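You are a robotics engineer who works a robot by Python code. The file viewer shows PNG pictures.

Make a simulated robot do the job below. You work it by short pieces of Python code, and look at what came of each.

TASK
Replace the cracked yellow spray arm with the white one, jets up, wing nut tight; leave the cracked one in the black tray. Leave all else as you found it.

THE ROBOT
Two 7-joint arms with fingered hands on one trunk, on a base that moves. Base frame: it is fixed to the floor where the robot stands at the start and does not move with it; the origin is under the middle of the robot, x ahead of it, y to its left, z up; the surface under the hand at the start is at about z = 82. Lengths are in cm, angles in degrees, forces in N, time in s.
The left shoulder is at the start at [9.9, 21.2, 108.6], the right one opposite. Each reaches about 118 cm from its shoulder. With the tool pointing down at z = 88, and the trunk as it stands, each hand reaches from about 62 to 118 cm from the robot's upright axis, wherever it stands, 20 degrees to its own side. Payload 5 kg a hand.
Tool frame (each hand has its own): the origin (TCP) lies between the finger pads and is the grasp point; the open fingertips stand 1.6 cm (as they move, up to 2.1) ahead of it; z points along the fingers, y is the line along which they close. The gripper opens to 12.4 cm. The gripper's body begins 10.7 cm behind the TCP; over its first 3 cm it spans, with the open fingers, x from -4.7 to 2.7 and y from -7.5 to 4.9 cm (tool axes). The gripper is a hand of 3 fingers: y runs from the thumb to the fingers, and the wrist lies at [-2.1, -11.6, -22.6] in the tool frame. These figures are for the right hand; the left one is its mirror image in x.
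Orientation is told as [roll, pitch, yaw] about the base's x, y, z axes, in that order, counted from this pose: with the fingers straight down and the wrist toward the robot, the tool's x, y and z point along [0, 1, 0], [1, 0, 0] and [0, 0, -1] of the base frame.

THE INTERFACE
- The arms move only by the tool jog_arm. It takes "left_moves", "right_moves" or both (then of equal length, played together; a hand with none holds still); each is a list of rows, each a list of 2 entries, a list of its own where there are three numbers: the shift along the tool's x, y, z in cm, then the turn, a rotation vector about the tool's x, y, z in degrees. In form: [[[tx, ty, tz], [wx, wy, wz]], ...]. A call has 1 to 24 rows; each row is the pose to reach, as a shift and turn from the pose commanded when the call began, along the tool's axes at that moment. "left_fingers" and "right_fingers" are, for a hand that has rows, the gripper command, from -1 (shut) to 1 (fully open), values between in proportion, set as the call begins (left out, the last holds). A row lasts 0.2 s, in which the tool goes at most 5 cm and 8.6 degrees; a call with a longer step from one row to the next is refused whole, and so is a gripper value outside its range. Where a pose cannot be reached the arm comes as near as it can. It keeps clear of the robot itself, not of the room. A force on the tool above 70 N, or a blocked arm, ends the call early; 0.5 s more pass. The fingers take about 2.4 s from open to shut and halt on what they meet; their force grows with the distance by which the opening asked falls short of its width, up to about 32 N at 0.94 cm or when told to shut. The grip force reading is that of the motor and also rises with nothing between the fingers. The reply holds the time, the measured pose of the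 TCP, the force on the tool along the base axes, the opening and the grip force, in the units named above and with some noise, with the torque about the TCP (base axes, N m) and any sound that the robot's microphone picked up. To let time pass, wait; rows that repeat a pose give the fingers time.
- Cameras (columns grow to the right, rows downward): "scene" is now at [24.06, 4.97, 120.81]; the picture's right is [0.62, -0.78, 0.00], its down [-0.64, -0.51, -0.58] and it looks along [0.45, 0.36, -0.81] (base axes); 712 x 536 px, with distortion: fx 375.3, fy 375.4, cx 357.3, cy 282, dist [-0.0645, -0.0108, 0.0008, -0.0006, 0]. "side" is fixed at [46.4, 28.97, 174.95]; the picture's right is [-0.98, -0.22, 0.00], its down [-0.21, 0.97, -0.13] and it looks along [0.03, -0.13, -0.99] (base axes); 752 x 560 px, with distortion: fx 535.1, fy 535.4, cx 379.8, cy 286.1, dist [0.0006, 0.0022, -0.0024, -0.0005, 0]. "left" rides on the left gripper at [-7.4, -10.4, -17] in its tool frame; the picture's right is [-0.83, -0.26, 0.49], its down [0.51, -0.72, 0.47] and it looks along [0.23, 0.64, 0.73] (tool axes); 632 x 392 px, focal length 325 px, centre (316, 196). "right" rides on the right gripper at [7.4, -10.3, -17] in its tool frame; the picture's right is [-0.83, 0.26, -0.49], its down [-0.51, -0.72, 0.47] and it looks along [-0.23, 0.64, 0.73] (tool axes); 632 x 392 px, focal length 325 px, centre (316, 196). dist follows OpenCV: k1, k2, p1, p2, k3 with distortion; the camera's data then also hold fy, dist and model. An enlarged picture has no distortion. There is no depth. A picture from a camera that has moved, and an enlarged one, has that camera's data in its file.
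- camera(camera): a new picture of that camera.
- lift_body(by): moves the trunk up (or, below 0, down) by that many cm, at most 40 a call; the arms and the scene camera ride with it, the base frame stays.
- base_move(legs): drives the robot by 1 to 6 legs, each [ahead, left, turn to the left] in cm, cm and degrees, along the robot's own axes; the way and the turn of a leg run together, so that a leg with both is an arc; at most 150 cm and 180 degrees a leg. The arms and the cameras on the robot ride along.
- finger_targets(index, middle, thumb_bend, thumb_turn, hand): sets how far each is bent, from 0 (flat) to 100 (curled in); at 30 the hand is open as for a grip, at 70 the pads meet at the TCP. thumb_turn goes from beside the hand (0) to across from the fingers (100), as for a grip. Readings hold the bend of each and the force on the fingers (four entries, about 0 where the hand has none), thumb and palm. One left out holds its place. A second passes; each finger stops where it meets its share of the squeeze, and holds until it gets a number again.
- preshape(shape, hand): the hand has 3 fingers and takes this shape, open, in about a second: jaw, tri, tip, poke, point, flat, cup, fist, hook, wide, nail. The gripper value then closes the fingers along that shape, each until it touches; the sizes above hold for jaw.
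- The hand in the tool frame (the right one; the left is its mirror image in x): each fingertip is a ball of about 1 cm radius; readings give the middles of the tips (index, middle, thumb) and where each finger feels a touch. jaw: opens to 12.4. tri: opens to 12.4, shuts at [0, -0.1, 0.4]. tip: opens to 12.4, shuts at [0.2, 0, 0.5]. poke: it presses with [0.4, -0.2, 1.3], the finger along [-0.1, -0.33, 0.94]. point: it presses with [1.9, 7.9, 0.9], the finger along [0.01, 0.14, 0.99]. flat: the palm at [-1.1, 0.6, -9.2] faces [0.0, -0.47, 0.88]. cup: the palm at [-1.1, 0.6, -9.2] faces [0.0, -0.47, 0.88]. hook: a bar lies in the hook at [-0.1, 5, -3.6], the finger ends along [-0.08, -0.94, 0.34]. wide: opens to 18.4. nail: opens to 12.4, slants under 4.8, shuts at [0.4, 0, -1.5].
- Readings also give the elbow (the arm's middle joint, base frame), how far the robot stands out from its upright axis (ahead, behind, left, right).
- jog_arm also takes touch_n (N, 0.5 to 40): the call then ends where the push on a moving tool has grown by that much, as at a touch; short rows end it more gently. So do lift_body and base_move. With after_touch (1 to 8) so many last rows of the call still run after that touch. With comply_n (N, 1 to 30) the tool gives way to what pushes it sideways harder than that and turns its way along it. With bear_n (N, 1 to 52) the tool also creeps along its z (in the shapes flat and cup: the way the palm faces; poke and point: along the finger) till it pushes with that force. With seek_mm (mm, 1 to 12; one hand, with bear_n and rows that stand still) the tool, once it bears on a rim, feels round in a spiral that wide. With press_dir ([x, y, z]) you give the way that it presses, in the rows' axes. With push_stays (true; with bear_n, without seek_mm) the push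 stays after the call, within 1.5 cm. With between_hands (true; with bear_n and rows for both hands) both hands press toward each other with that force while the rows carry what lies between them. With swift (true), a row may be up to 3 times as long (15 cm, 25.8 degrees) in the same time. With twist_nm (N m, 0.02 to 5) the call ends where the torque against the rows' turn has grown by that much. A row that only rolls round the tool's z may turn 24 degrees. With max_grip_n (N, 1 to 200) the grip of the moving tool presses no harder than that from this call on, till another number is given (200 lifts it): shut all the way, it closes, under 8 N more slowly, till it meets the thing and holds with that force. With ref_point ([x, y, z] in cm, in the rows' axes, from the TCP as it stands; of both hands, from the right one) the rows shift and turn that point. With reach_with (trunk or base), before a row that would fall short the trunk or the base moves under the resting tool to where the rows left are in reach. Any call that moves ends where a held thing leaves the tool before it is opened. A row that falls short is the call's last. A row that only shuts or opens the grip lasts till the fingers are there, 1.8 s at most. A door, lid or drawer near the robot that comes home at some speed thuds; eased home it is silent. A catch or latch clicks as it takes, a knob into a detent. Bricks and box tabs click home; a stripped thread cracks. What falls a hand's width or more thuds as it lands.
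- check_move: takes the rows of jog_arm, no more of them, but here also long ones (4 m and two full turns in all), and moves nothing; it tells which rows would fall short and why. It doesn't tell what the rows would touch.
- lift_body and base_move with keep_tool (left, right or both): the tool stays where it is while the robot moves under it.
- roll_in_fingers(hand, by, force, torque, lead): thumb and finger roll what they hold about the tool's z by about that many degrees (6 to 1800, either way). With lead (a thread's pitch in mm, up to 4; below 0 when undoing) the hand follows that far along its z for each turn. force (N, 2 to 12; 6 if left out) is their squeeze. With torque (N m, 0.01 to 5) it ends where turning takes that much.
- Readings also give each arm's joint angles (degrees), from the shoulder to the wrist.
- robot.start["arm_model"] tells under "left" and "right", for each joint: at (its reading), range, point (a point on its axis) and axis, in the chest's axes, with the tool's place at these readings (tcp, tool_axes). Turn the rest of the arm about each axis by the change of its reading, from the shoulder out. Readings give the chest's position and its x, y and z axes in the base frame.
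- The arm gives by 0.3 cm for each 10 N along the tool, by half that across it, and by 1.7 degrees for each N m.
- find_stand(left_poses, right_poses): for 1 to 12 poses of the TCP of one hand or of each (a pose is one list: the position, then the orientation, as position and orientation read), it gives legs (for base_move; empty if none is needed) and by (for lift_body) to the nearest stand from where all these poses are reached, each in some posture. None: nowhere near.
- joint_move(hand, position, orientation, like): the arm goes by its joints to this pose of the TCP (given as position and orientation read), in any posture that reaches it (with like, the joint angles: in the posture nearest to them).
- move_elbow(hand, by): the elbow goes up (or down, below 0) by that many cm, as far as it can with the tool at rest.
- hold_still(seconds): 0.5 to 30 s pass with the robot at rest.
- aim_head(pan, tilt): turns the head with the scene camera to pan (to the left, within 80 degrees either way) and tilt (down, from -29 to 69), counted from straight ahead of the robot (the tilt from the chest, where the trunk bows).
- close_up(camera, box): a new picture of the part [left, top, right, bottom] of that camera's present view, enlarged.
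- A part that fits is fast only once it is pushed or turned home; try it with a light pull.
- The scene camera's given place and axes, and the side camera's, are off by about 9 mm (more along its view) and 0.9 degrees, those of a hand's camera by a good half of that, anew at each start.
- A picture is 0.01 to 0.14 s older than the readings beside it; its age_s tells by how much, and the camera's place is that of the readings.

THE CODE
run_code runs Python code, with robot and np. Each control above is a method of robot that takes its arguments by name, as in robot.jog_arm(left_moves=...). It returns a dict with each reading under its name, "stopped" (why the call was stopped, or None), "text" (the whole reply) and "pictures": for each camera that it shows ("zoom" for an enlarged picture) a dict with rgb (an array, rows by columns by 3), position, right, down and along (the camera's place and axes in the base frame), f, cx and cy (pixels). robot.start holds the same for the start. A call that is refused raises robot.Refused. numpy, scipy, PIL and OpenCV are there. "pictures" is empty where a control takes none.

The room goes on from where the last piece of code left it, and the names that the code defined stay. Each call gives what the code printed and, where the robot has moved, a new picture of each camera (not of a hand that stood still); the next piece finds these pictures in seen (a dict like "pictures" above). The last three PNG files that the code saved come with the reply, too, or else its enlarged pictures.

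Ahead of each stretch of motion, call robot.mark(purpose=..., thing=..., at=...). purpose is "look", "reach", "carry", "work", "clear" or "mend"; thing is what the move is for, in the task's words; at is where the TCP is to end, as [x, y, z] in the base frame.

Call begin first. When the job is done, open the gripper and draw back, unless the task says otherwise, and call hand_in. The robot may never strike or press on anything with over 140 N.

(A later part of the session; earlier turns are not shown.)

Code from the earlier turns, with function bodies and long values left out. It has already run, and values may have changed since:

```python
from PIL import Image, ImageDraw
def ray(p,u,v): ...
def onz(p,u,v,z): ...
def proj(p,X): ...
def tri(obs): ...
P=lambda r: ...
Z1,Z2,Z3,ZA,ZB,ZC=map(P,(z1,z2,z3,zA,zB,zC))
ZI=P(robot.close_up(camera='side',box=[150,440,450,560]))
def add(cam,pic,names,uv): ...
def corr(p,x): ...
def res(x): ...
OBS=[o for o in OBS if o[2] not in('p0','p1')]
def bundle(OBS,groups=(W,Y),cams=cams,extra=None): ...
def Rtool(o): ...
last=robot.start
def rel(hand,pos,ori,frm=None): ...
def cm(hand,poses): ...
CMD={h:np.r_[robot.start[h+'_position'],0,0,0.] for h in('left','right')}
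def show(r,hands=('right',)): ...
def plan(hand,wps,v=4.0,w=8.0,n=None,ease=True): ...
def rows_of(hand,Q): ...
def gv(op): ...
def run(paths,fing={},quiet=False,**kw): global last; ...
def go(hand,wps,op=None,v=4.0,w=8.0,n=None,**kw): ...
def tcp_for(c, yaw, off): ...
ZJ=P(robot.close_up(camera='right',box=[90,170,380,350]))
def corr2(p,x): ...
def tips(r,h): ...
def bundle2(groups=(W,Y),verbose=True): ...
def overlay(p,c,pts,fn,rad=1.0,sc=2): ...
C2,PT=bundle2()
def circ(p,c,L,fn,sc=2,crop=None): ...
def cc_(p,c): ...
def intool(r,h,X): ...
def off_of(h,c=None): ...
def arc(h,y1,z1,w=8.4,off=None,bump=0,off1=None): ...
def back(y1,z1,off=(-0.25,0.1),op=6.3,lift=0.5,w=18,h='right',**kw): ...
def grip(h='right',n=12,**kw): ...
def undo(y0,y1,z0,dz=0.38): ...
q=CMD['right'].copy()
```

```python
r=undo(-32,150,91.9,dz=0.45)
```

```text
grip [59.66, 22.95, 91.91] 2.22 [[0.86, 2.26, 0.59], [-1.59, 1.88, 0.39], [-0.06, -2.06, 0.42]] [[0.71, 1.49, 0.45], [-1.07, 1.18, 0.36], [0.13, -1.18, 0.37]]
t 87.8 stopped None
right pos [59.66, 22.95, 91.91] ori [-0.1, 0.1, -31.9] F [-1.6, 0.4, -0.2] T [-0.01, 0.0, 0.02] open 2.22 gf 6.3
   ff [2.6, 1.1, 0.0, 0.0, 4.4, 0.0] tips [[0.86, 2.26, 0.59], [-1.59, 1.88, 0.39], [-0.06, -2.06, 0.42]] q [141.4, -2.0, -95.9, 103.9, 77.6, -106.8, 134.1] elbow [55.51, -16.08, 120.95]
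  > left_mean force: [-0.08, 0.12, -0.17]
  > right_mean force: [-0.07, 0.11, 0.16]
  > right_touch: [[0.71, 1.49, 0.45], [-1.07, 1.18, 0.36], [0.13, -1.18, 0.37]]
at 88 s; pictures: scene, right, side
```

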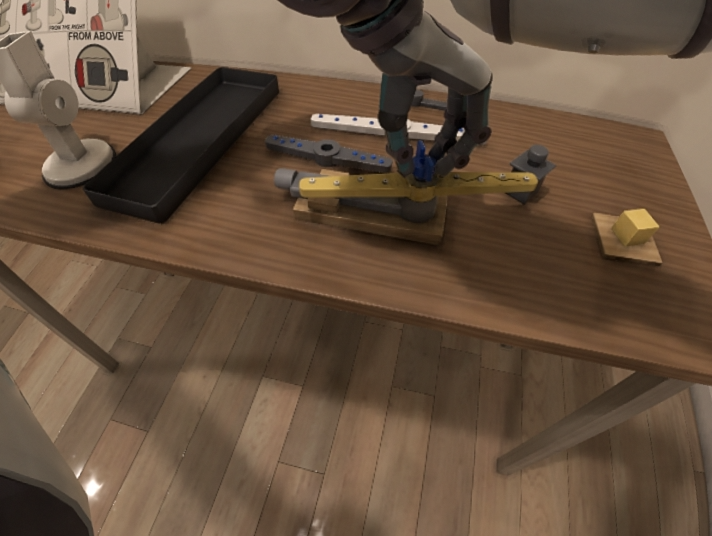

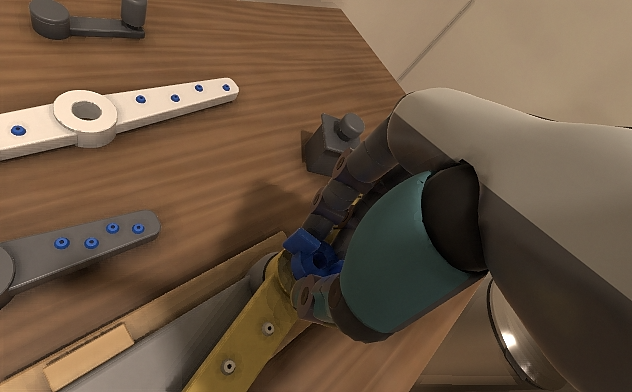

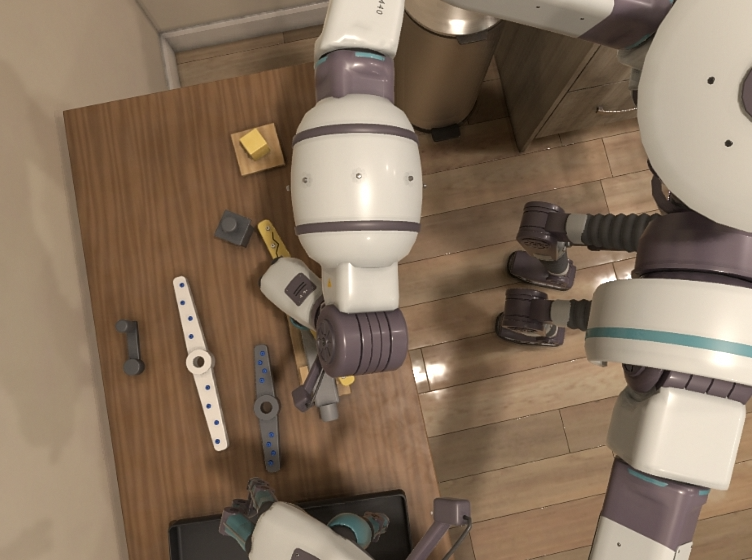

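```python
Q=arc('right',150,92.35,w=8.5,off1=(0.0,0.22))
Q=list(Q)+[Q[-1]]*2
r=run({'right':Q},twist_nm=0.6)
s1=robot.close_up(camera='scene',box=[370,120,490,220]);a=robot.close_up(camera='right',box=[240,180,420,330])
```

```text
t 93.1 stopped None
right pos [60.0, 22.68, 92.33] ori [-0.3, 0.1, 149.9] F [0.1, -0.7, 0.1] T [-0.03, 0.02, -0.05] open 2.08 gf 12.0
   ff [7.8, 3.0, 0.1, 0.0, 10.0, 0.0] tips [[0.83, 2.31, 0.49], [-1.58, 1.9, 0.49], [0.08, -1.89, 0.26]] q [123.9, 6.5, -80.2, 84.0, 121.9, -87.2, -70.8] elbow [57.5, -23.02, 108.06]
  > left_mean force: [-0.33, -0.17, 0.03]
  > right_mean force: [0.01, -0.69, -0.16]
  > right_touch: [[0.63, 1.7, 0.51], [-1.05, 1.27, 0.43], [0.1, -1.08, 0.27]]
at 93 s; pictures: scene, right, side, 107_zoom.png, 108_zoom.png
```

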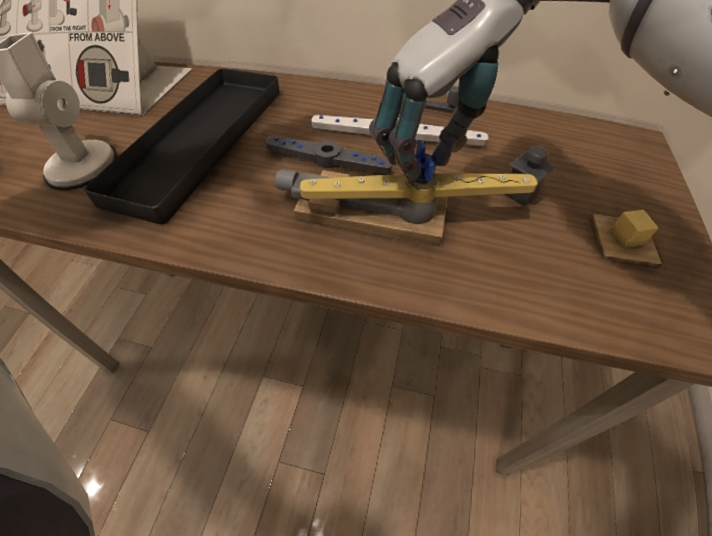

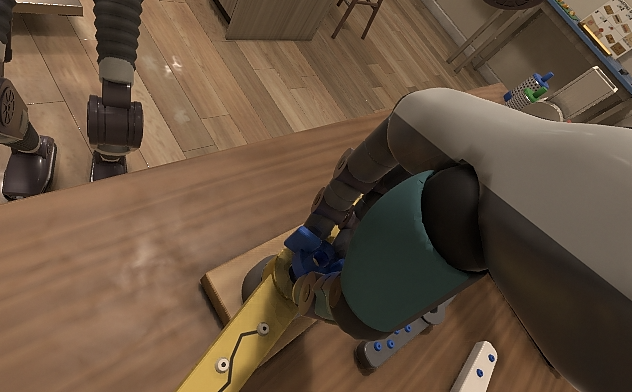

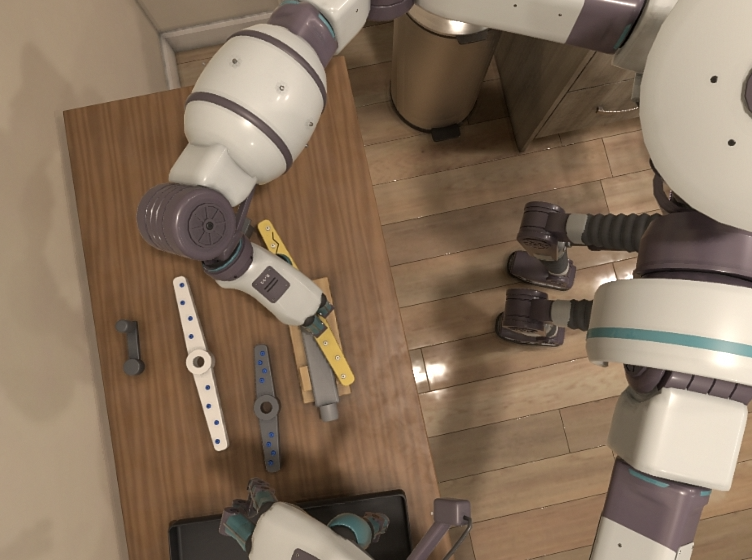

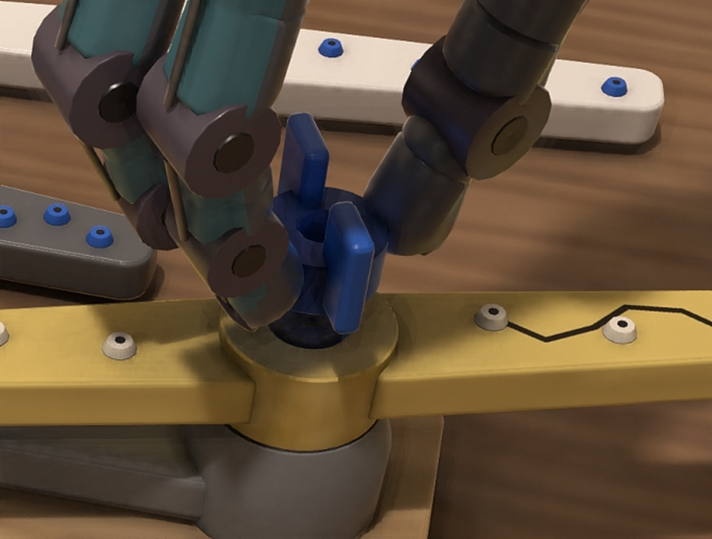

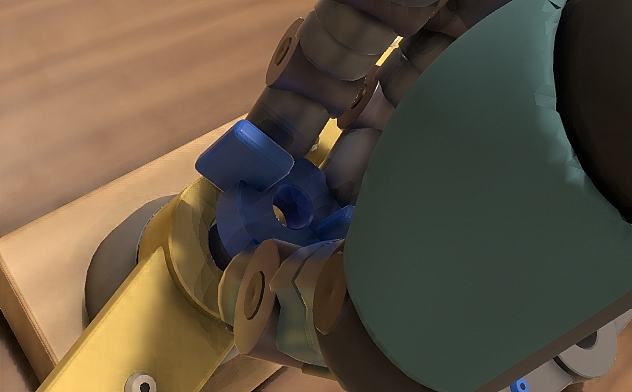

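```python
NUT_OFF_CMD=CMD['right'].copy();NUT_OFF_MEAS=np.r_[last['right_position'],last['right_orientation']];NUT_OFF_PIC=P(a);print(NUT_OFF_CMD,NUT_OFF_MEAS)
STUDW=np.array([59.72,22.8,90.86])
def pad(Q,n,front=False):
    Q=list(Q);k=n-len(Q)
    return np.array(Q+[Q[-1]]*k)
c0=CMD['right']
QR=plan('right',[[c0[0],c0[1],93.8,0,0,150],[c0[0],c0[1],95.5,0,0,150],[62,16,100,0,0,135],[67,0,102,0,0,100]],v=3.6,w=7.5)
QR=np.vstack([[c0+[0,0,.6,0,0,0]],QR])
OFFL=np.array([0.15,0.15])
tl=tcp_for(STUDW,40.5,OFFL)
QL=plan('left',[[54,35,106,0,0,18],[tl[0],tl[1],96,0,0,40.5]],n=len(QR)+1)
QR=pad(QR,len(QL))
print(len(QL),robot.check_move(right_moves=rows_of('right',QR),left_moves=rows_of('left',QL))['text'])
print(QR[:4])
```

```text
[ 60.11  22.61  92.35   0.     0.   150.  ] [ 60.    22.68  92.33  -0.3    0.1  149.9 ]
11 every row is in reach
left fingertips at the last pose, as now bent (base frame): [[65.7, 26.5, 95.6], [64.1, 28.5, 95.5], [54.2, 17.9, 95.8]]
right fingertips at the last pose, as now bent (base frame): [[65.7, 2.1, 101.5], [68.1, 2.1, 101.5], [67.2, -1.9, 101.7]]
[[ 60.11  22.61  92.95   0.     0.   150.  ]
 [ 60.11  22.61  94.14   0.     0.   150.  ]
 [ 60.41  21.54  97.36   0.     0.   147.56]
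 [ 61.26  18.56  99.13   0.     0.   140.77]]
at 93 s; pictures: scene, side
```

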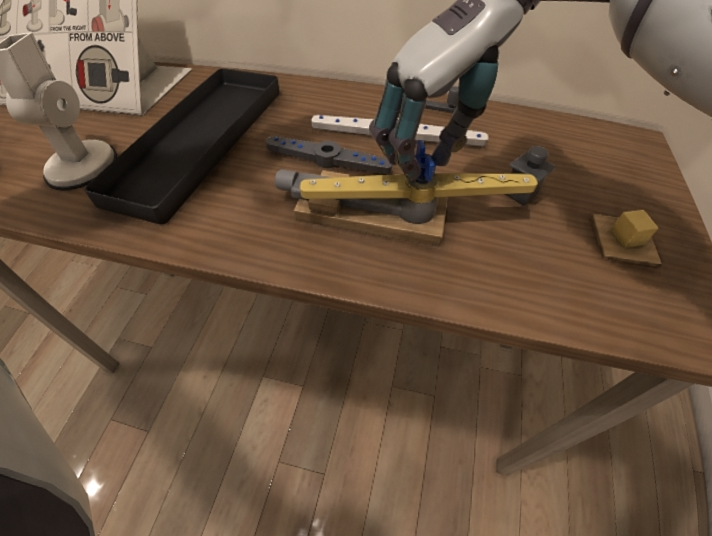

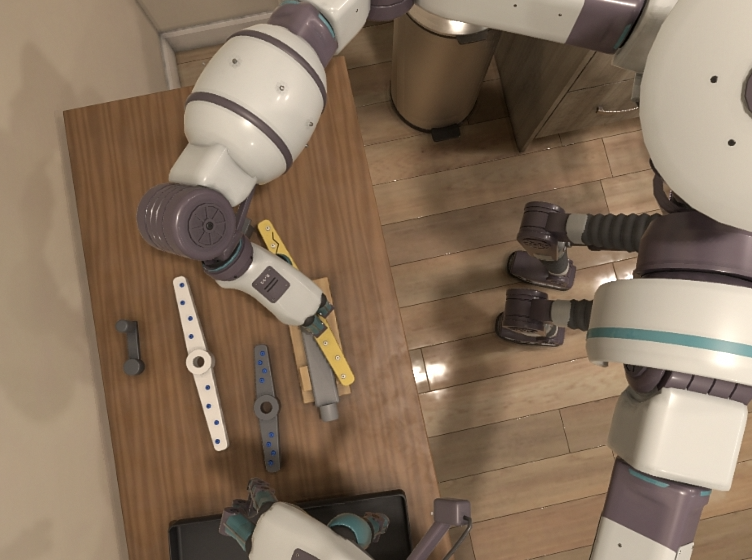

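```python
QL2=np.vstack([[CMD['left']]*3,QL]);QR2=pad(QR,len(QL2))
robot.mark(purpose='reach',thing='cracked yellow spray arm (wing nut held aside)',at=[tl[0],tl[1],88.95])
r=run({'right':QR2,'left':QL2},{'left':gv(7.0)})
a=robot.close_up(camera='left',box=[190,170,420,350]);b=robot.close_up(camera='scene',box=[370,120,490,220]);c=robot.close_up(camera='right',box=[160,60,380,330])
```

```text
t 96.3 stopped None
right pos [66.8, 0.06, 101.88] ori [0.1, 0.0, 99.9] F [0.1, 0.8, -0.5] T [0.02, 0.01, 0.0] open 1.98 gf 8.4
   ff [6.0, 2.3, 0.0, 0.0, 7.7, 0.0] tips [[0.93, 2.19, 0.48], [-1.58, 1.9, 0.49], [-0.15, -2.06, 0.45]] q [131.7, 38.3, -78.4, 101.4, 118.9, -73.5, -36.0] elbow [49.13, -48.16, 113.27]
left pos [59.81, 22.53, 95.99] ori [0.1, -0.2, 40.5] F [0.1, -0.4, 0.2] T [-0.01, 0.06, -0.05] open 6.95 gf 0.0
   ff [0.1, 0.0, 0.0, 0.0, 0.0, 0.1] tips [[-0.78, 4.43, 0.45], [1.43, 4.42, 0.42], [0.01, -4.53, 0.32]] q [2.3, 136.0, 41.3, 136.2, 80.4, -79.4, 121.3] elbow [31.99, 52.87, 137.16]
  > right_touch: [[0.7, 1.4, 0.48], [-1.14, 1.11, 0.52], [0.08, -1.25, 0.34]]
at 96 s; pictures: scene, right, left, side, 113_zoom.png, 114_zoom.png, 115_zoom.png
```

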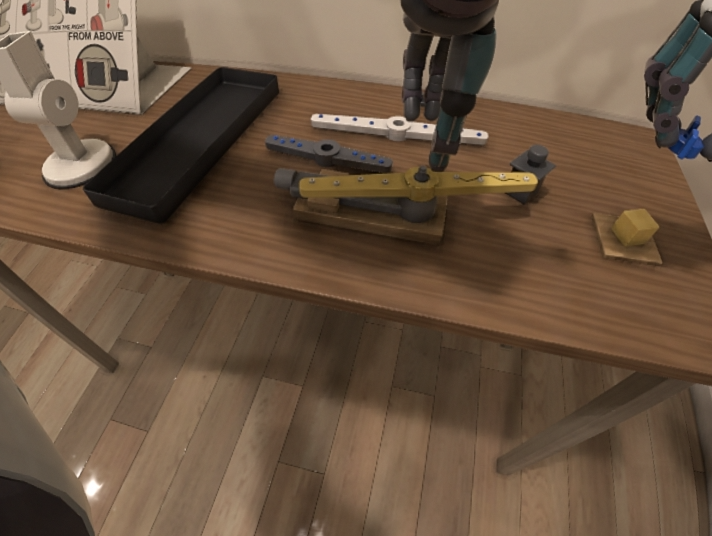

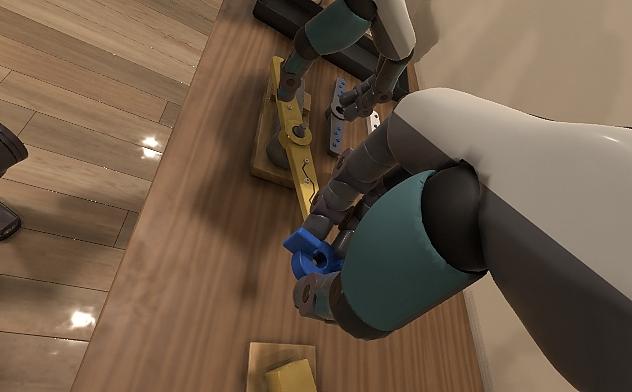

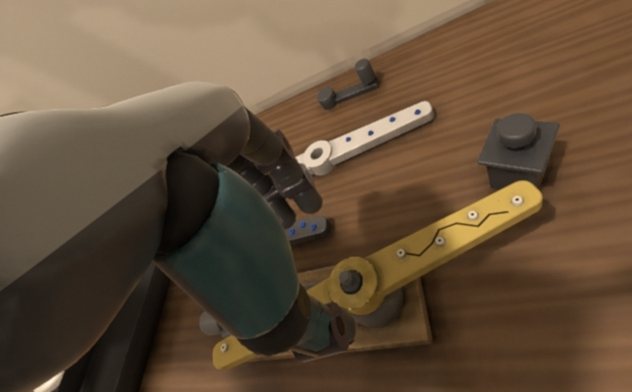

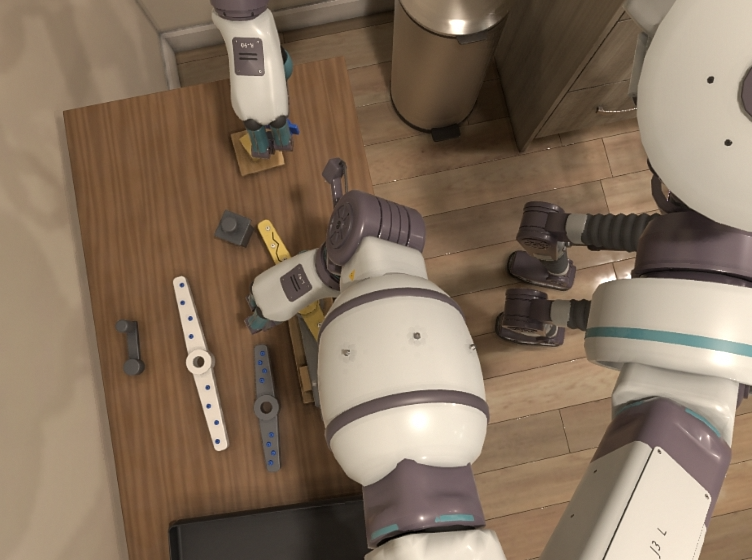

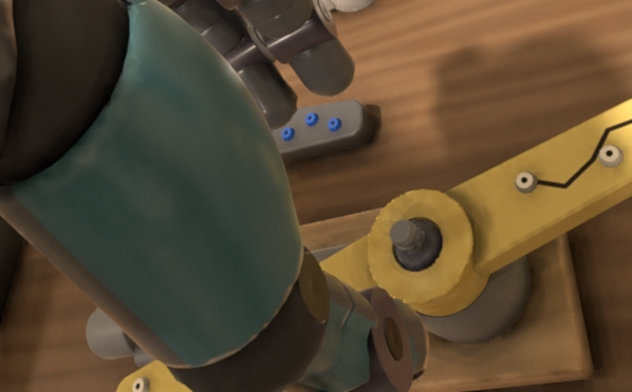

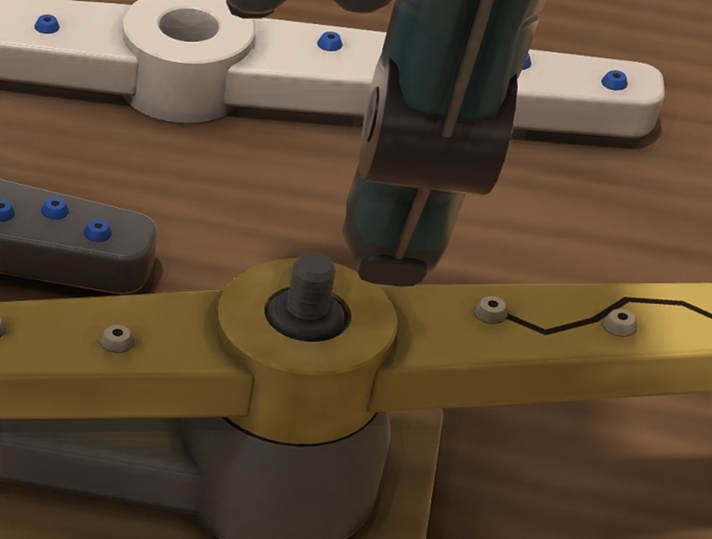

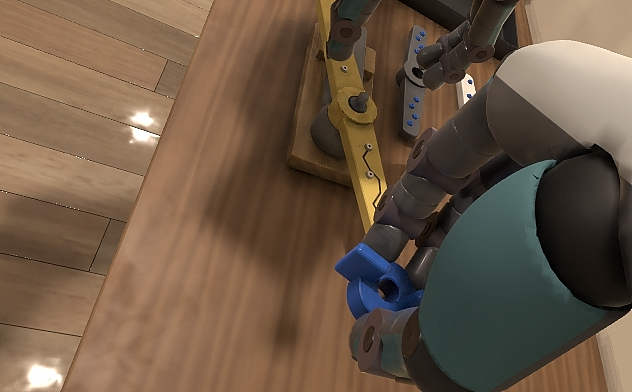

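```python
ZN=P(a);r_L1=last
ZO=P(robot.close_up(camera='left',box=[280,85,470,205]))
OBS=[o for o in OBS if not(o[0]=='right' and o[2]=='stud' and o[1] is not ZJ)]
q=cc_(ZN,'left');X=onz(q,403,232,90.86);print('stud',X,intool(last,'left',X))
X=onz(q,418,244,89.45);print('hub',X,intool(last,'left',X))
Y4=onz(q,525,180,89.3);q2=cc_(seen['left'],'left');d=onz(q2,472,214,89.3)-onz(q2,400.5,252.5,89.3);print('arm normal',np.degrees(np.arctan2(d[1],d[0]))+90)
overlay(ZN,'left',tips(last,'left'),'o1.png')
Image.fromarray(ZO['rgb']).save('o2.png')
```

```text
stud [59.68 22.65 90.86] [ 0.16 -0.04  5.13]
hub [59.64 22.7  89.45] [ 0.23 -0.05  6.54]
arm normal 41.246808328646964
at 96 s; pictures: o1.png, o2.png
```

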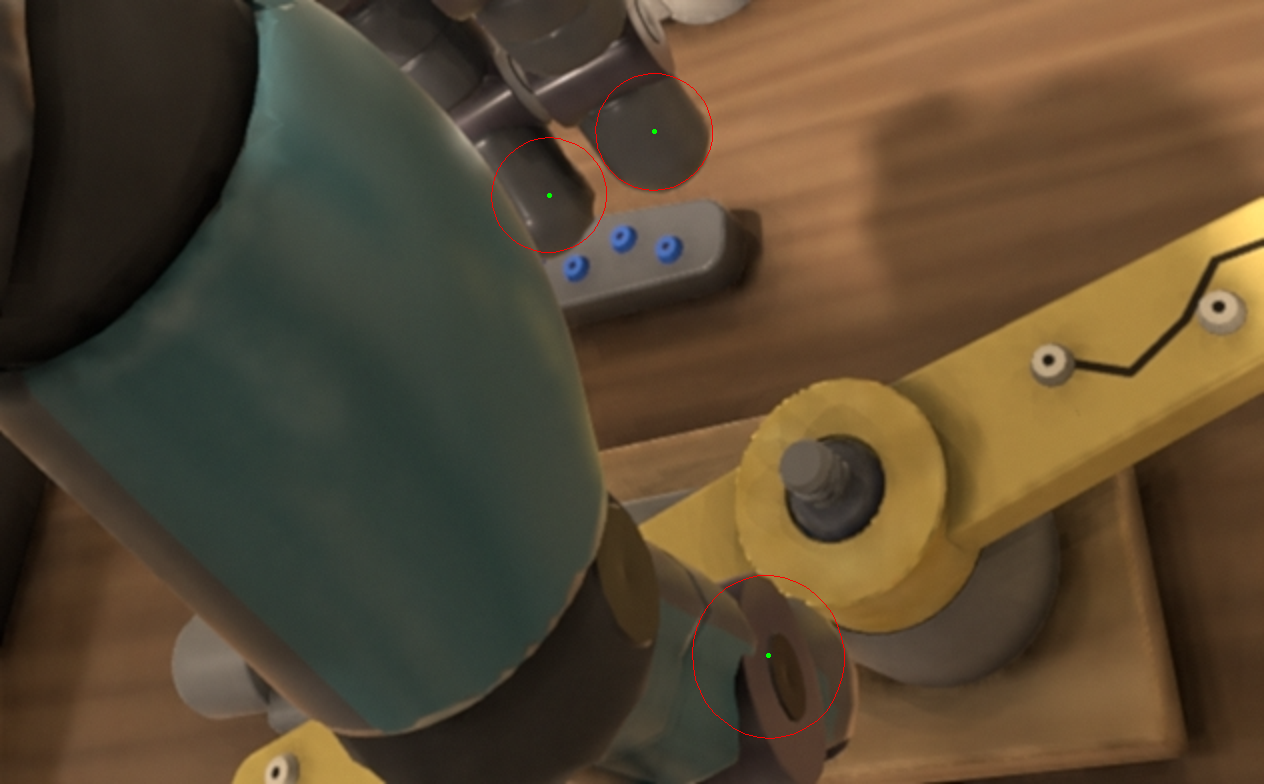

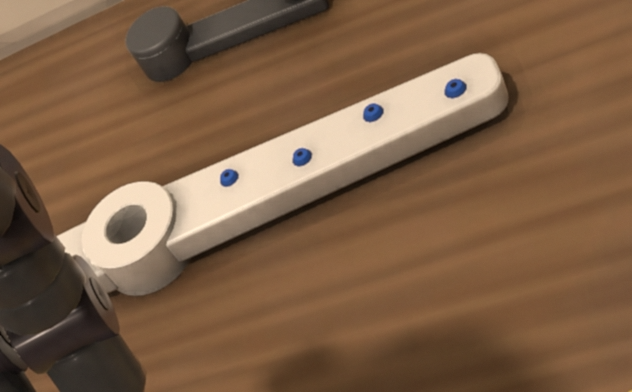

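```python
cc=cc_(ZC,'scene')
TR=[onz(cc,*q,86.0) for q in [(300,465),(447,503),(666,262),(556,244)]];print(TR)
s0=cc_(ZI,'side');print([onz(s0,*q,86.0) for q in [(636,353),(45,433)]])
print('check',robot.check_move(left_moves=rows_of('left',[[59.7,22.5,89,0,0,41],[59.7,22.5,96,0,0,41],[56,40,96,0,0,75],[53,60.5,95,0,0,111],[53,60.5,84.3,0,0,111],[53,60.5,94,0,0,111],[65,48,94,0,0,70],[75.4,36.2,92,0,0,29],[75.4,36.2,84,0,0,29]]))['text'])
g0=CMD['left'].copy();g0[:2]+=(Rtool([0,0,41])@np.array([0.03,-0.15,0]))[:2];g0[2]=88.95;g0[5]=41
robot.mark(purpose='reach',thing='cracked yellow spray arm',at=list(g0[:3]))
r=go('left',[g0],op=5.8,v=1.8)
r=run({'left':[CMD['left'].copy()]*2},{'left':-1},max_grip_n=15)
a=robot.close_up(camera='left',box=[212,180,392,330]);b=robot.close_up(camera='scene',box=[370,120,490,220]);c=robot.close_up(camera='right',box=[250,90,350,180])
```

```text
[array([33.16, 60.5 , 86.  ]), array([37.53, 48.4 , 86.  ]), array([72.6 , 61.84, 86.  ]), array([68.12, 73.74, 86.  ])]
[array([37.67, 48.68, 86.  ]), array([73.23, 61.42, 86.  ])]
check every row is in reach
left fingertips at the last pose, as now bent (base frame): [[79.7, 37.7, 83.5], [78.6, 39.7, 83.5], [71.4, 34.0, 83.6]]
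t 97.6 stopped None
left pos [59.5, 22.48, 88.8] ori [0.2, 0.0, 41.0] F [-0.3, 0.9, -0.2] T [-0.02, 0.02, -0.01] open 5.77 gf 0.0
   ff [0.1, 0.0, 0.0, 0.0, 0.1, 0.0] tips [[-0.8, 3.96, 0.47], [1.5, 3.79, 0.5], [-0.02, -3.95, 0.42]] q [-7.1, 136.0, 41.1, 137.9, 71.5, -80.0, 128.5] elbow [36.35, 52.65, 132.86]
  > right_touch: [[0.67, 1.55, 0.56], [-1.15, 1.18, 0.39], [0.1, -1.24, 0.31]]
t 99.9 stopped None
left pos [59.58, 22.34, 88.96] ori [0.1, -0.1, 41.0] F [0.0, -0.2, -0.3] T [0.04, -0.02, -0.01] open 3.39 gf 10.8
   ff [5.7, 3.3, 0.0, 0.0, 8.8, 0.0] tips [[-0.88, 3.01, 0.48], [1.58, 2.93, 0.58], [0.05, -2.59, 0.45]] q [-7.0, 136.0, 41.1, 137.9, 71.4, -80.0, 128.5] elbow [36.35, 52.65, 132.86]
  > left_mean force: [0.48, 0.61, 0.03]
  > left_touch: [[-0.75, 2.32, 0.5], [1.08, 2.31, 0.53], [0.01, -1.72, 0.34]]
  > right_mean force: [0.0, 0.21, -0.05]
  > right_touch: [[0.74, 1.53, 0.47], [-1.11, 1.09, 0.42], [0.14, -1.2, 0.32]]
at 100 s; pictures: scene, left, side, 121_zoom.png, 122_zoom.png, 123_zoom.png
```

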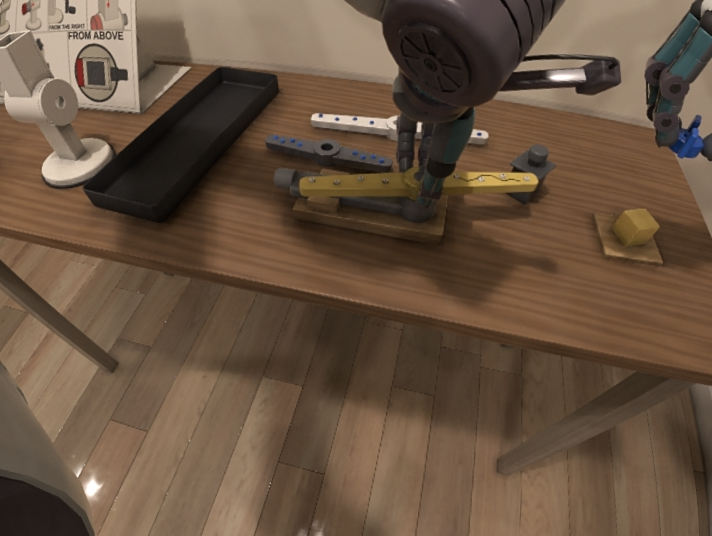

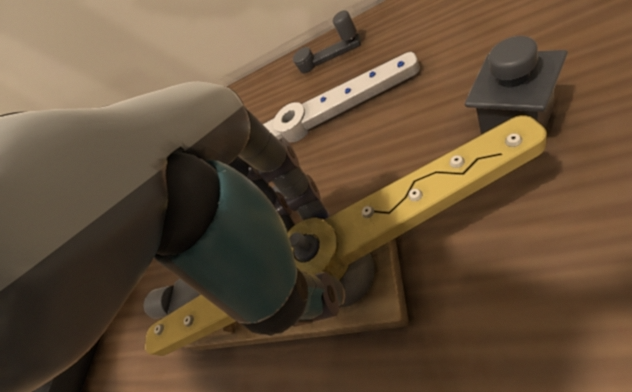

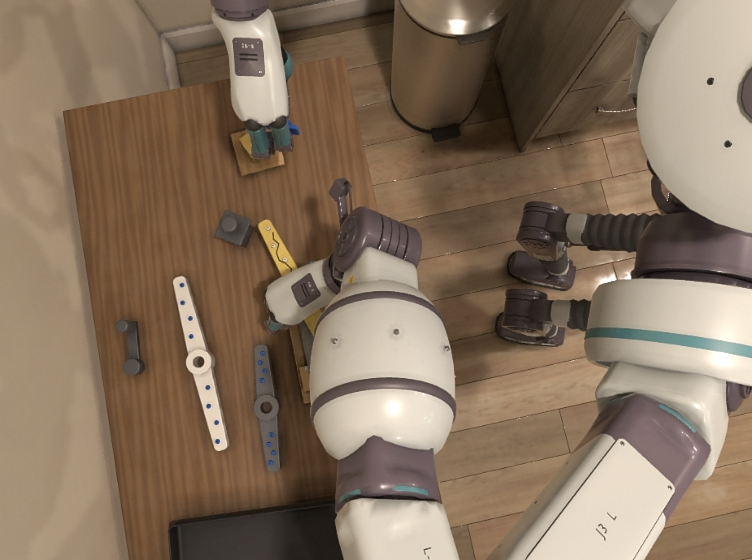

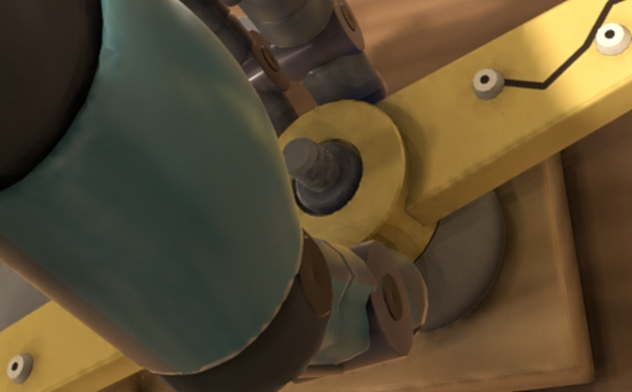

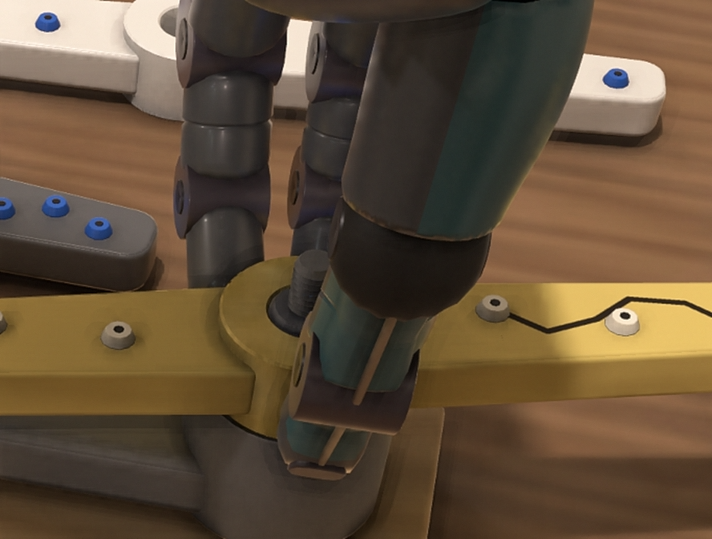

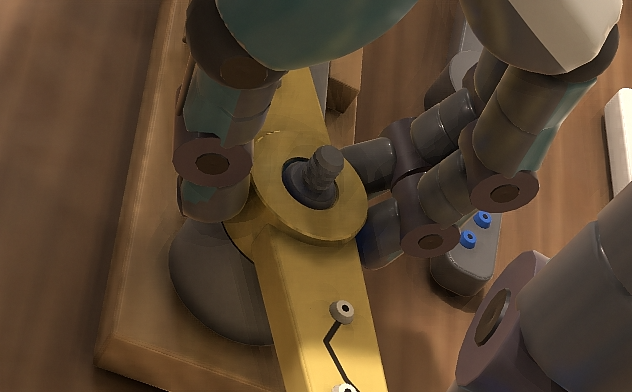

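```python
SEAT_CMD=CMD['left'].copy();SEAT_MEAS=np.r_[last['left_position'],last['left_orientation']];SEAT_PIC=P(a);SEAT_PIC_R=P(c);SEAT_R=last
print(SEAT_CMD,SEAT_MEAS)
tt=tcp_for([52.95,61.05],110.4,(0.2,0.28))
robot.mark(purpose='carry',thing='cracked yellow spray arm',at=[tt[0],tt[1],84.2])
c0=CMD['left'].copy()
up=[c0+[0,0,d,0,0,0] for d in (0.3,0.9,1.8,2.9,4.2)]
sv=CMD['left'].copy();CMD['left']=up[-1]
Q=plan('left',[[c0[0]-.3,c0[1]+2,95.2,0,0,44],[56,42,96,0,0,80],[tt[0],tt[1]-1.5,93.5,0,0,108],[tt[0],tt[1],89.8,0,0,110.4]],v=3.8,w=7)
CMD['left']=sv
Q=np.vstack([up,Q]);print(len(Q));t_=robot.check_move(left_moves=rows_of('left',Q))['text'];print(t_)
if 'every row' in t_:r=run({'left':Q})
a=robot.close_up(camera='scene',box=[30,20,330,245])
```

```text
[59.57 22.51 88.95  0.    0.   41.  ] [59.58 22.34 88.96  0.1  -0.1  41.  ]
18
every row is in reach
left fingertips at the last pose, as now bent (base frame): [[53.0, 64.0, 89.3], [50.7, 63.0, 89.3], [54.1, 58.5, 89.4]]
t 104.0 stopped None
left pos [53.24, 60.9, 89.67] ori [0.1, 0.4, 110.1] F [0.1, 0.2, 0.0] T [0.01, 0.01, 0.01] open 3.5 gf 15.3
   ff [8.6, 5.0, 0.0, 0.1, 12.2, 0.0] tips [[-0.8, 3.01, 0.45], [1.67, 2.8, 0.57], [0.07, -2.52, 0.2]] q [26.5, 112.7, -1.4, 118.2, 81.1, -97.9, 139.9] elbow [16.47, 65.22, 126.59]
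  > left_touch: [[-0.68, 2.32, 0.46], [1.15, 2.21, 0.55], [-0.01, -1.69, 0.3]]
  > right_touch: [[0.86, 1.37, 0.54], [-1.13, 1.19, 0.37], [0.24, -1.17, 0.36]]
at 104 s; pictures: scene, left, side, 127_zoom.png
```

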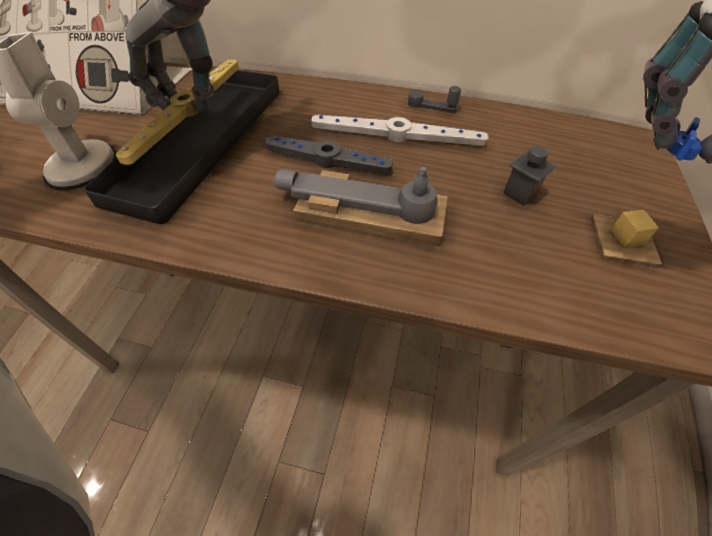

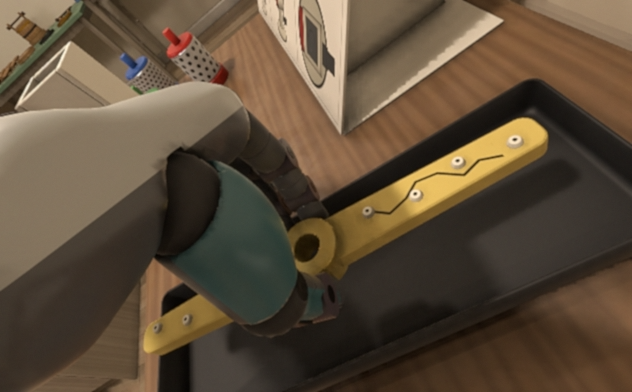

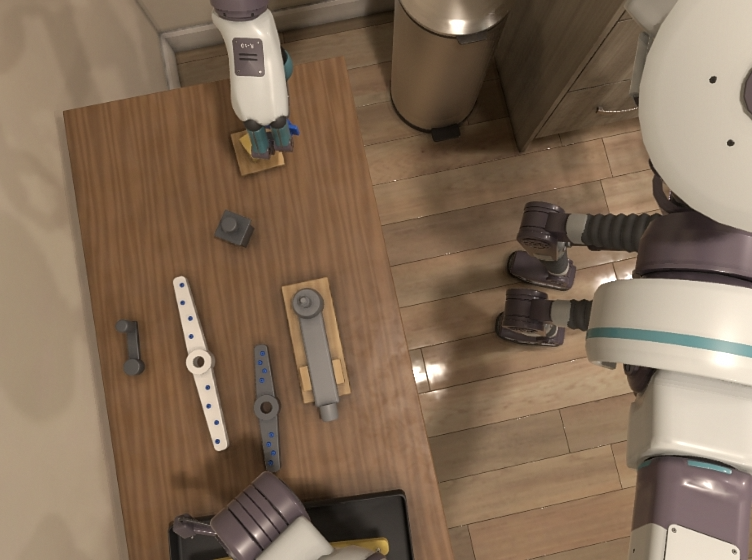

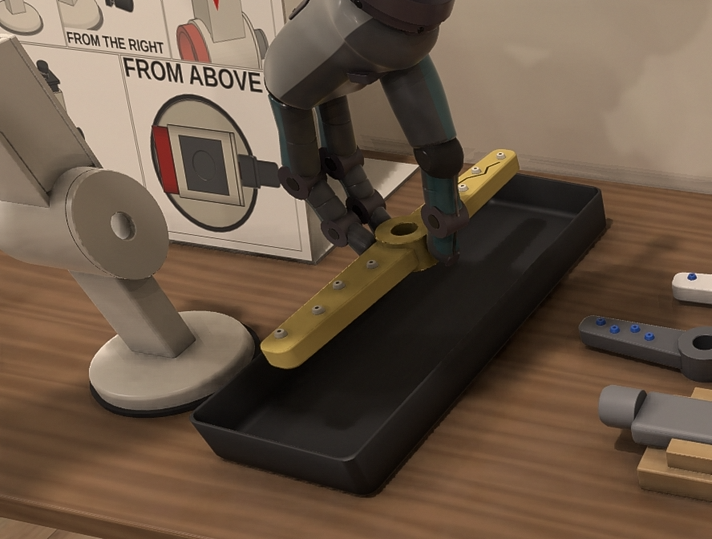

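```python
q=cc_(seen['left'],'left');print(onz(q,536,77,86.0),onz(q,161,293,86.0))
c0=CMD['left'].copy()
robot.mark(purpose='carry',thing='cracked yellow spray arm',at=[c0[0],c0[1],84.2])
Q=[np.r_[c0[:2],z,c0[3:]] for z in (89.2,88.2,87.2,86.2,85.4,84.9,84.6,84.3,84.0,83.7,83.4)]
r=run({'left':Q},touch_n=3)
a=robot.close_up(camera='scene',box=[70,40,300,225])
```

```text
[68.83 73.19 86.  ] [32.91 61.05 86.  ]
t 107.4 stopped stopped in row 10 (left hand): the force on the tool changed by as much as was asked; the commanded pose now lies on the row's line, as far along as the tool got
left pos [53.18, 60.93, 84.0] ori [0.0, 0.1, 110.1] F [0.4, 1.1, 1.2] T [0.04, -0.04, 0.02] open 3.51 gf 14.9
   ff [9.0, 5.9, 0.1, 0.1, 12.9, 0.0] tips [[-0.8, 3.01, 0.45], [1.67, 2.8, 0.57], [0.13, -2.47, 0.29]] q [19.7, 111.4, -0.7, 118.3, 77.6, -94.2, 143.4] elbow [18.17, 65.9, 124.73]
  > left_touch: [[-0.61, 2.3, 0.47], [1.11, 2.33, 0.52], [0.09, -1.71, 0.3]]
  > right_touch: [[0.74, 1.5, 0.45], [-1.12, 1.1, 0.35], [0.09, -1.21, 0.41]]
at 107 s; pictures: scene, left, side, 130_zoom.png
```

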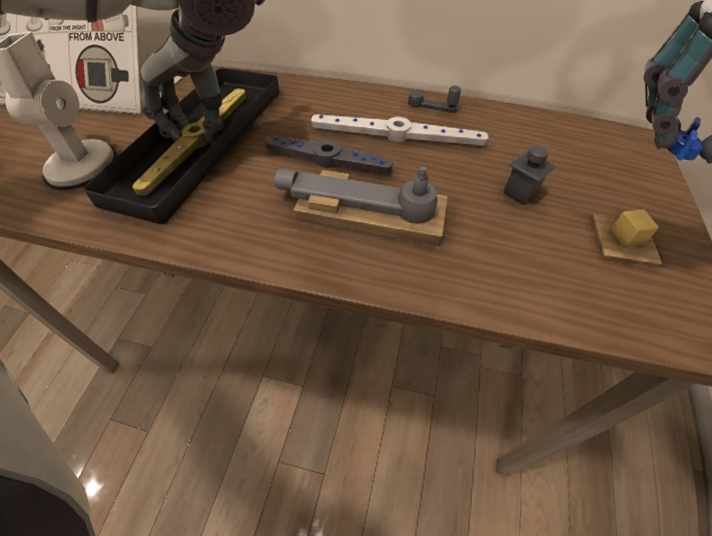

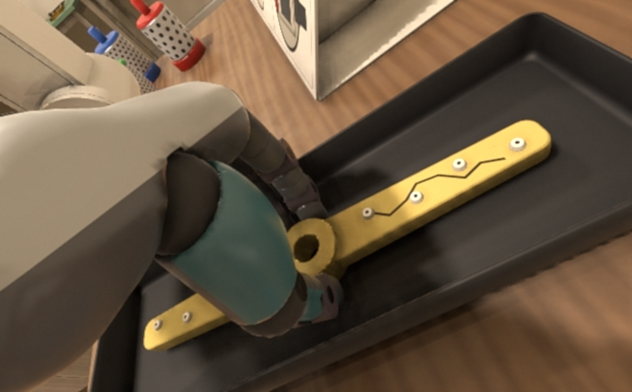

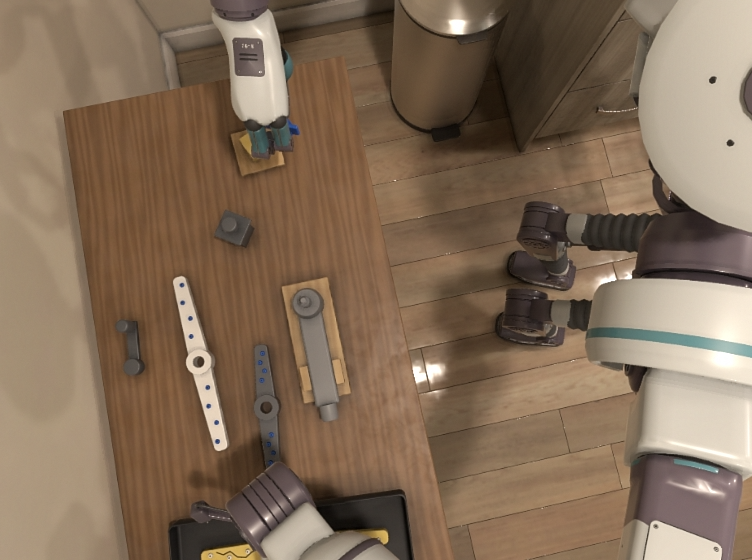

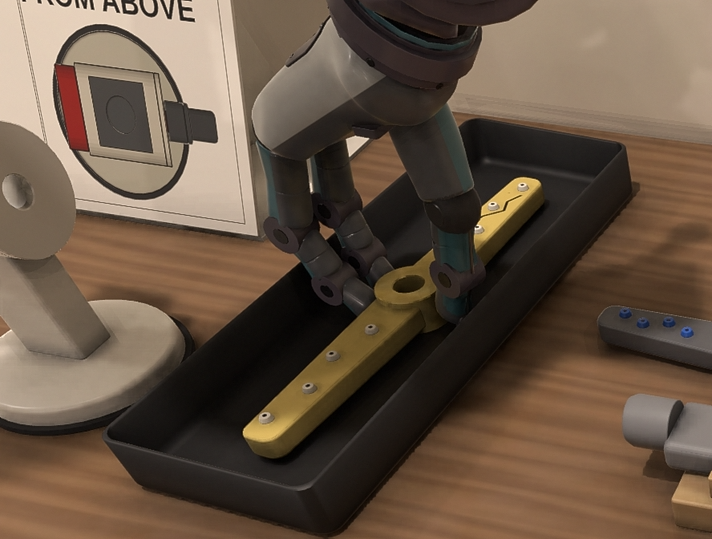

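```python
q=cc_(ZO,'left');WH=onz(q,127,224,84.37);print(WH,PT['whub'])
d=onz(q,373,110,84.2)-onz(q,229,175,84.2);print(np.degrees(np.arctan2(d[1],d[0]))+90)
WH=(WH+PT['whub'])/2
c0=CMD['left'].copy()
robot.mark(purpose='clear',thing='cracked yellow spray arm',at=[c0[0],c0[1],89])
r=run({'left':[c0]},{'left':gv(4.9)},quiet=True);print(r['left_opening'],r['left_wrist_force'],r['left_finger forces'])
tw=tcp_for(WH,29,(0.2,0.25))
robot.mark(purpose='reach',thing='white spray arm',at=[tw[0],tw[1],84.0])
Q=plan('left',[[c0[0],c0[1],87.5,0,0,110.1],[c0[0]+1,c0[1]-1.2,90.5,0,0,107],[65,48,93,0,0,68],[tw[0]-.6,tw[1]+.8,91.2,0,0,31],[tw[0],tw[1],89,0,0,29]],v=3.8,w=7.5)
t_=robot.check_move(left_moves=rows_of('left',Q))['text'];print(len(Q),t_)
if 'every row' in t_:r=run({'left':Q})
a=robot.close_up(camera='left',box=[212,170,412,340])
```

```text
[75.37 36.02 84.37] [75.4  36.26 84.37]
28.254628096066433
4.98 [0.6, -0.1, 0.5] [0.0, 0.0, 0.0, 0.0, 0.0, 0.1]
14 every row is in reach
left fingertips at the last pose, as now bent (base frame): [[78.9, 36.8, 88.6], [77.7, 39.0, 88.6], [72.3, 34.2, 88.8]]
t 112.0 stopped None
left pos [75.44, 35.89, 89.04] ori [0.2, 0.2, 29.5] F [-0.3, -1.1, -0.3] T [-0.02, -0.01, -0.01] open 4.98 gf 0.0
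   ff [0.1, 0.0, 0.1, 0.1, 0.0, 0.0] tips [[-0.94, 3.4, 0.46], [1.65, 3.57, 0.54], [0.03, -3.47, 0.29]] q [-4.1, 131.0, 27.7, 114.8, 69.0, -56.9, 95.2] elbow [33.41, 56.2, 132.16]
  > right_touch: [[0.73, 1.51, 0.47], [-1.14, 1.11, 0.37], [0.19, -1.21, 0.34]]
at 112 s; pictures: scene, left, side, 135_zoom.png
```

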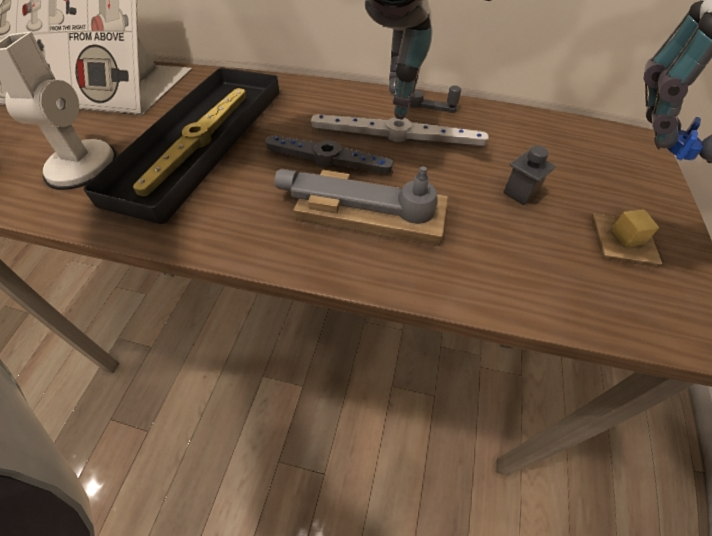

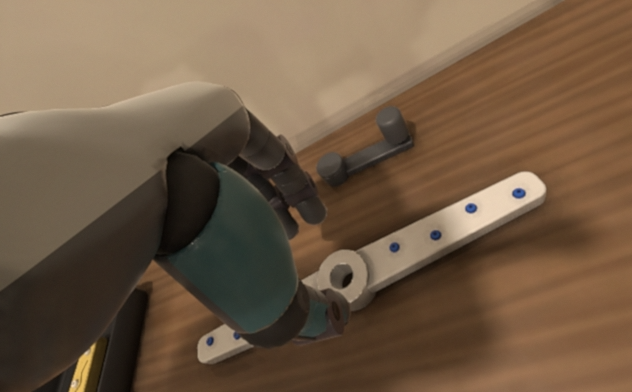

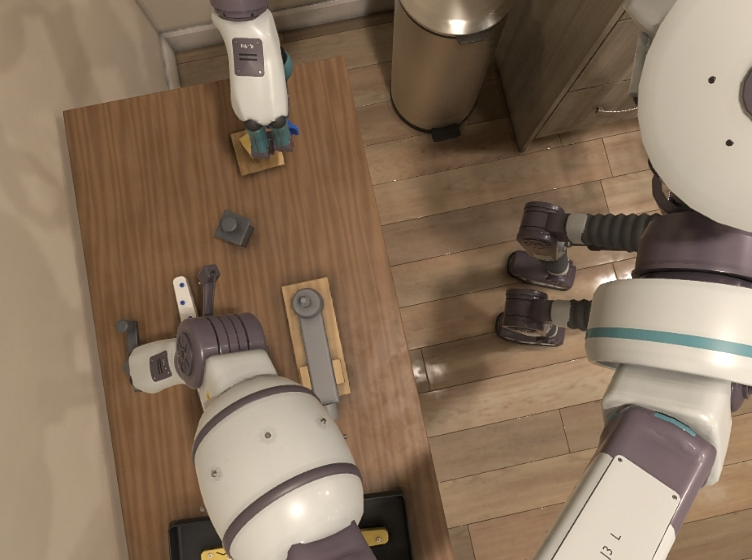

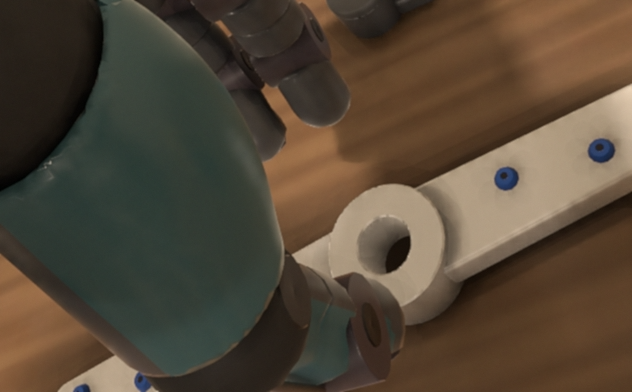

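```python
q=cc_(P(a),'left');X=onz(q,384,245,84.37);o_=intool(last,'left',X);print(X,o_)
q=cc_(SEAT_PIC,'left');Xs=onz(q,326,177,89.45);print('yellow hub at seat',Xs,intool(SEAT_R,'left',Xs),'stud',intool(SEAT_R,'left',onz(q,301,154,90.86)))
want=intool(SEAT_R,'left',Xs)
g0=CMD['left'].copy();g0[:2]+=(Rtool([0,0,29])@np.r_[o_[:2]-want[:2],0])[:2];g0[2]=84.0;g0[5]=28.5;print(g0)
robot.mark(purpose='reach',thing='white spray arm',at=list(g0[:3]))
r=go('left',[g0],op=5.5,v=1.6)
if not r['stopped'] and abs(r['left_wrist_force'][2])<3:
    r=run({'left':[CMD['left'].copy()]*2},{'left':-1},max_grip_n=18)
a=robot.close_up(camera='left',box=[212,180,392,330]);b=robot.close_up(camera='scene',box=[340,80,460,170])
```

```text
[75.19 36.1  84.37] [ 0.29 -0.1   4.67]
yellow hub at seat [59.76 22.87 89.45] [ 0.28  0.48 -0.49] stud [ 0.13  0.46 -1.9 ]
[74.75 35.56 84.    0.    0.   28.5 ]
t 113.3 stopped None
left pos [74.91, 35.55, 83.9] ori [0.1, 0.1, 29.0] F [-0.3, 0.1, -0.3] T [0.01, -0.04, 0.0] open 5.37 gf 0.0
   ff [0.0, 0.0, 0.1, 0.0, 0.0, 0.0] tips [[-0.89, 3.69, 0.52], [1.6, 3.67, 0.55], [0.02, -3.81, 0.35]] q [-8.8, 130.9, 27.2, 115.8, 62.7, -55.3, 100.5] elbow [35.05, 56.18, 129.69]
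  > right_touch: [[0.67, 1.48, 0.5], [-1.11, 1.02, 0.36], [0.08, -1.2, 0.39]]
t 115.1 stopped None
left pos [74.91, 35.57, 83.92] ori [0.2, 0.0, 29.1] F [-0.2, 0.2, 0.3] T [0.01, -0.01, 0.0] open 3.31 gf 12.7
   ff [8.0, 5.2, 0.0, 0.1, 12.1, 0.1] tips [[-0.85, 2.63, 0.5], [1.55, 2.57, 0.46], [0.01, -2.83, 0.28]] q [-8.8, 130.9, 27.2, 115.8, 62.7, -55.3, 100.5] elbow [34.97, 56.44, 129.69]
  > left_mean force: [0.23, 0.1, 0.17]
  > left_touch: [[-0.65, 1.96, 0.52], [1.24, 1.9, 0.53], [0.24, -2.04, 0.35]]
  > right_mean force: [-0.03, -0.07, -0.18]
  > right_touch: [[0.69, 1.46, 0.52], [-1.15, 1.08, 0.41], [0.04, -1.23, 0.4]]
at 115 s; pictures: scene, left, side, 139_zoom.png, 140_zoom.png
```

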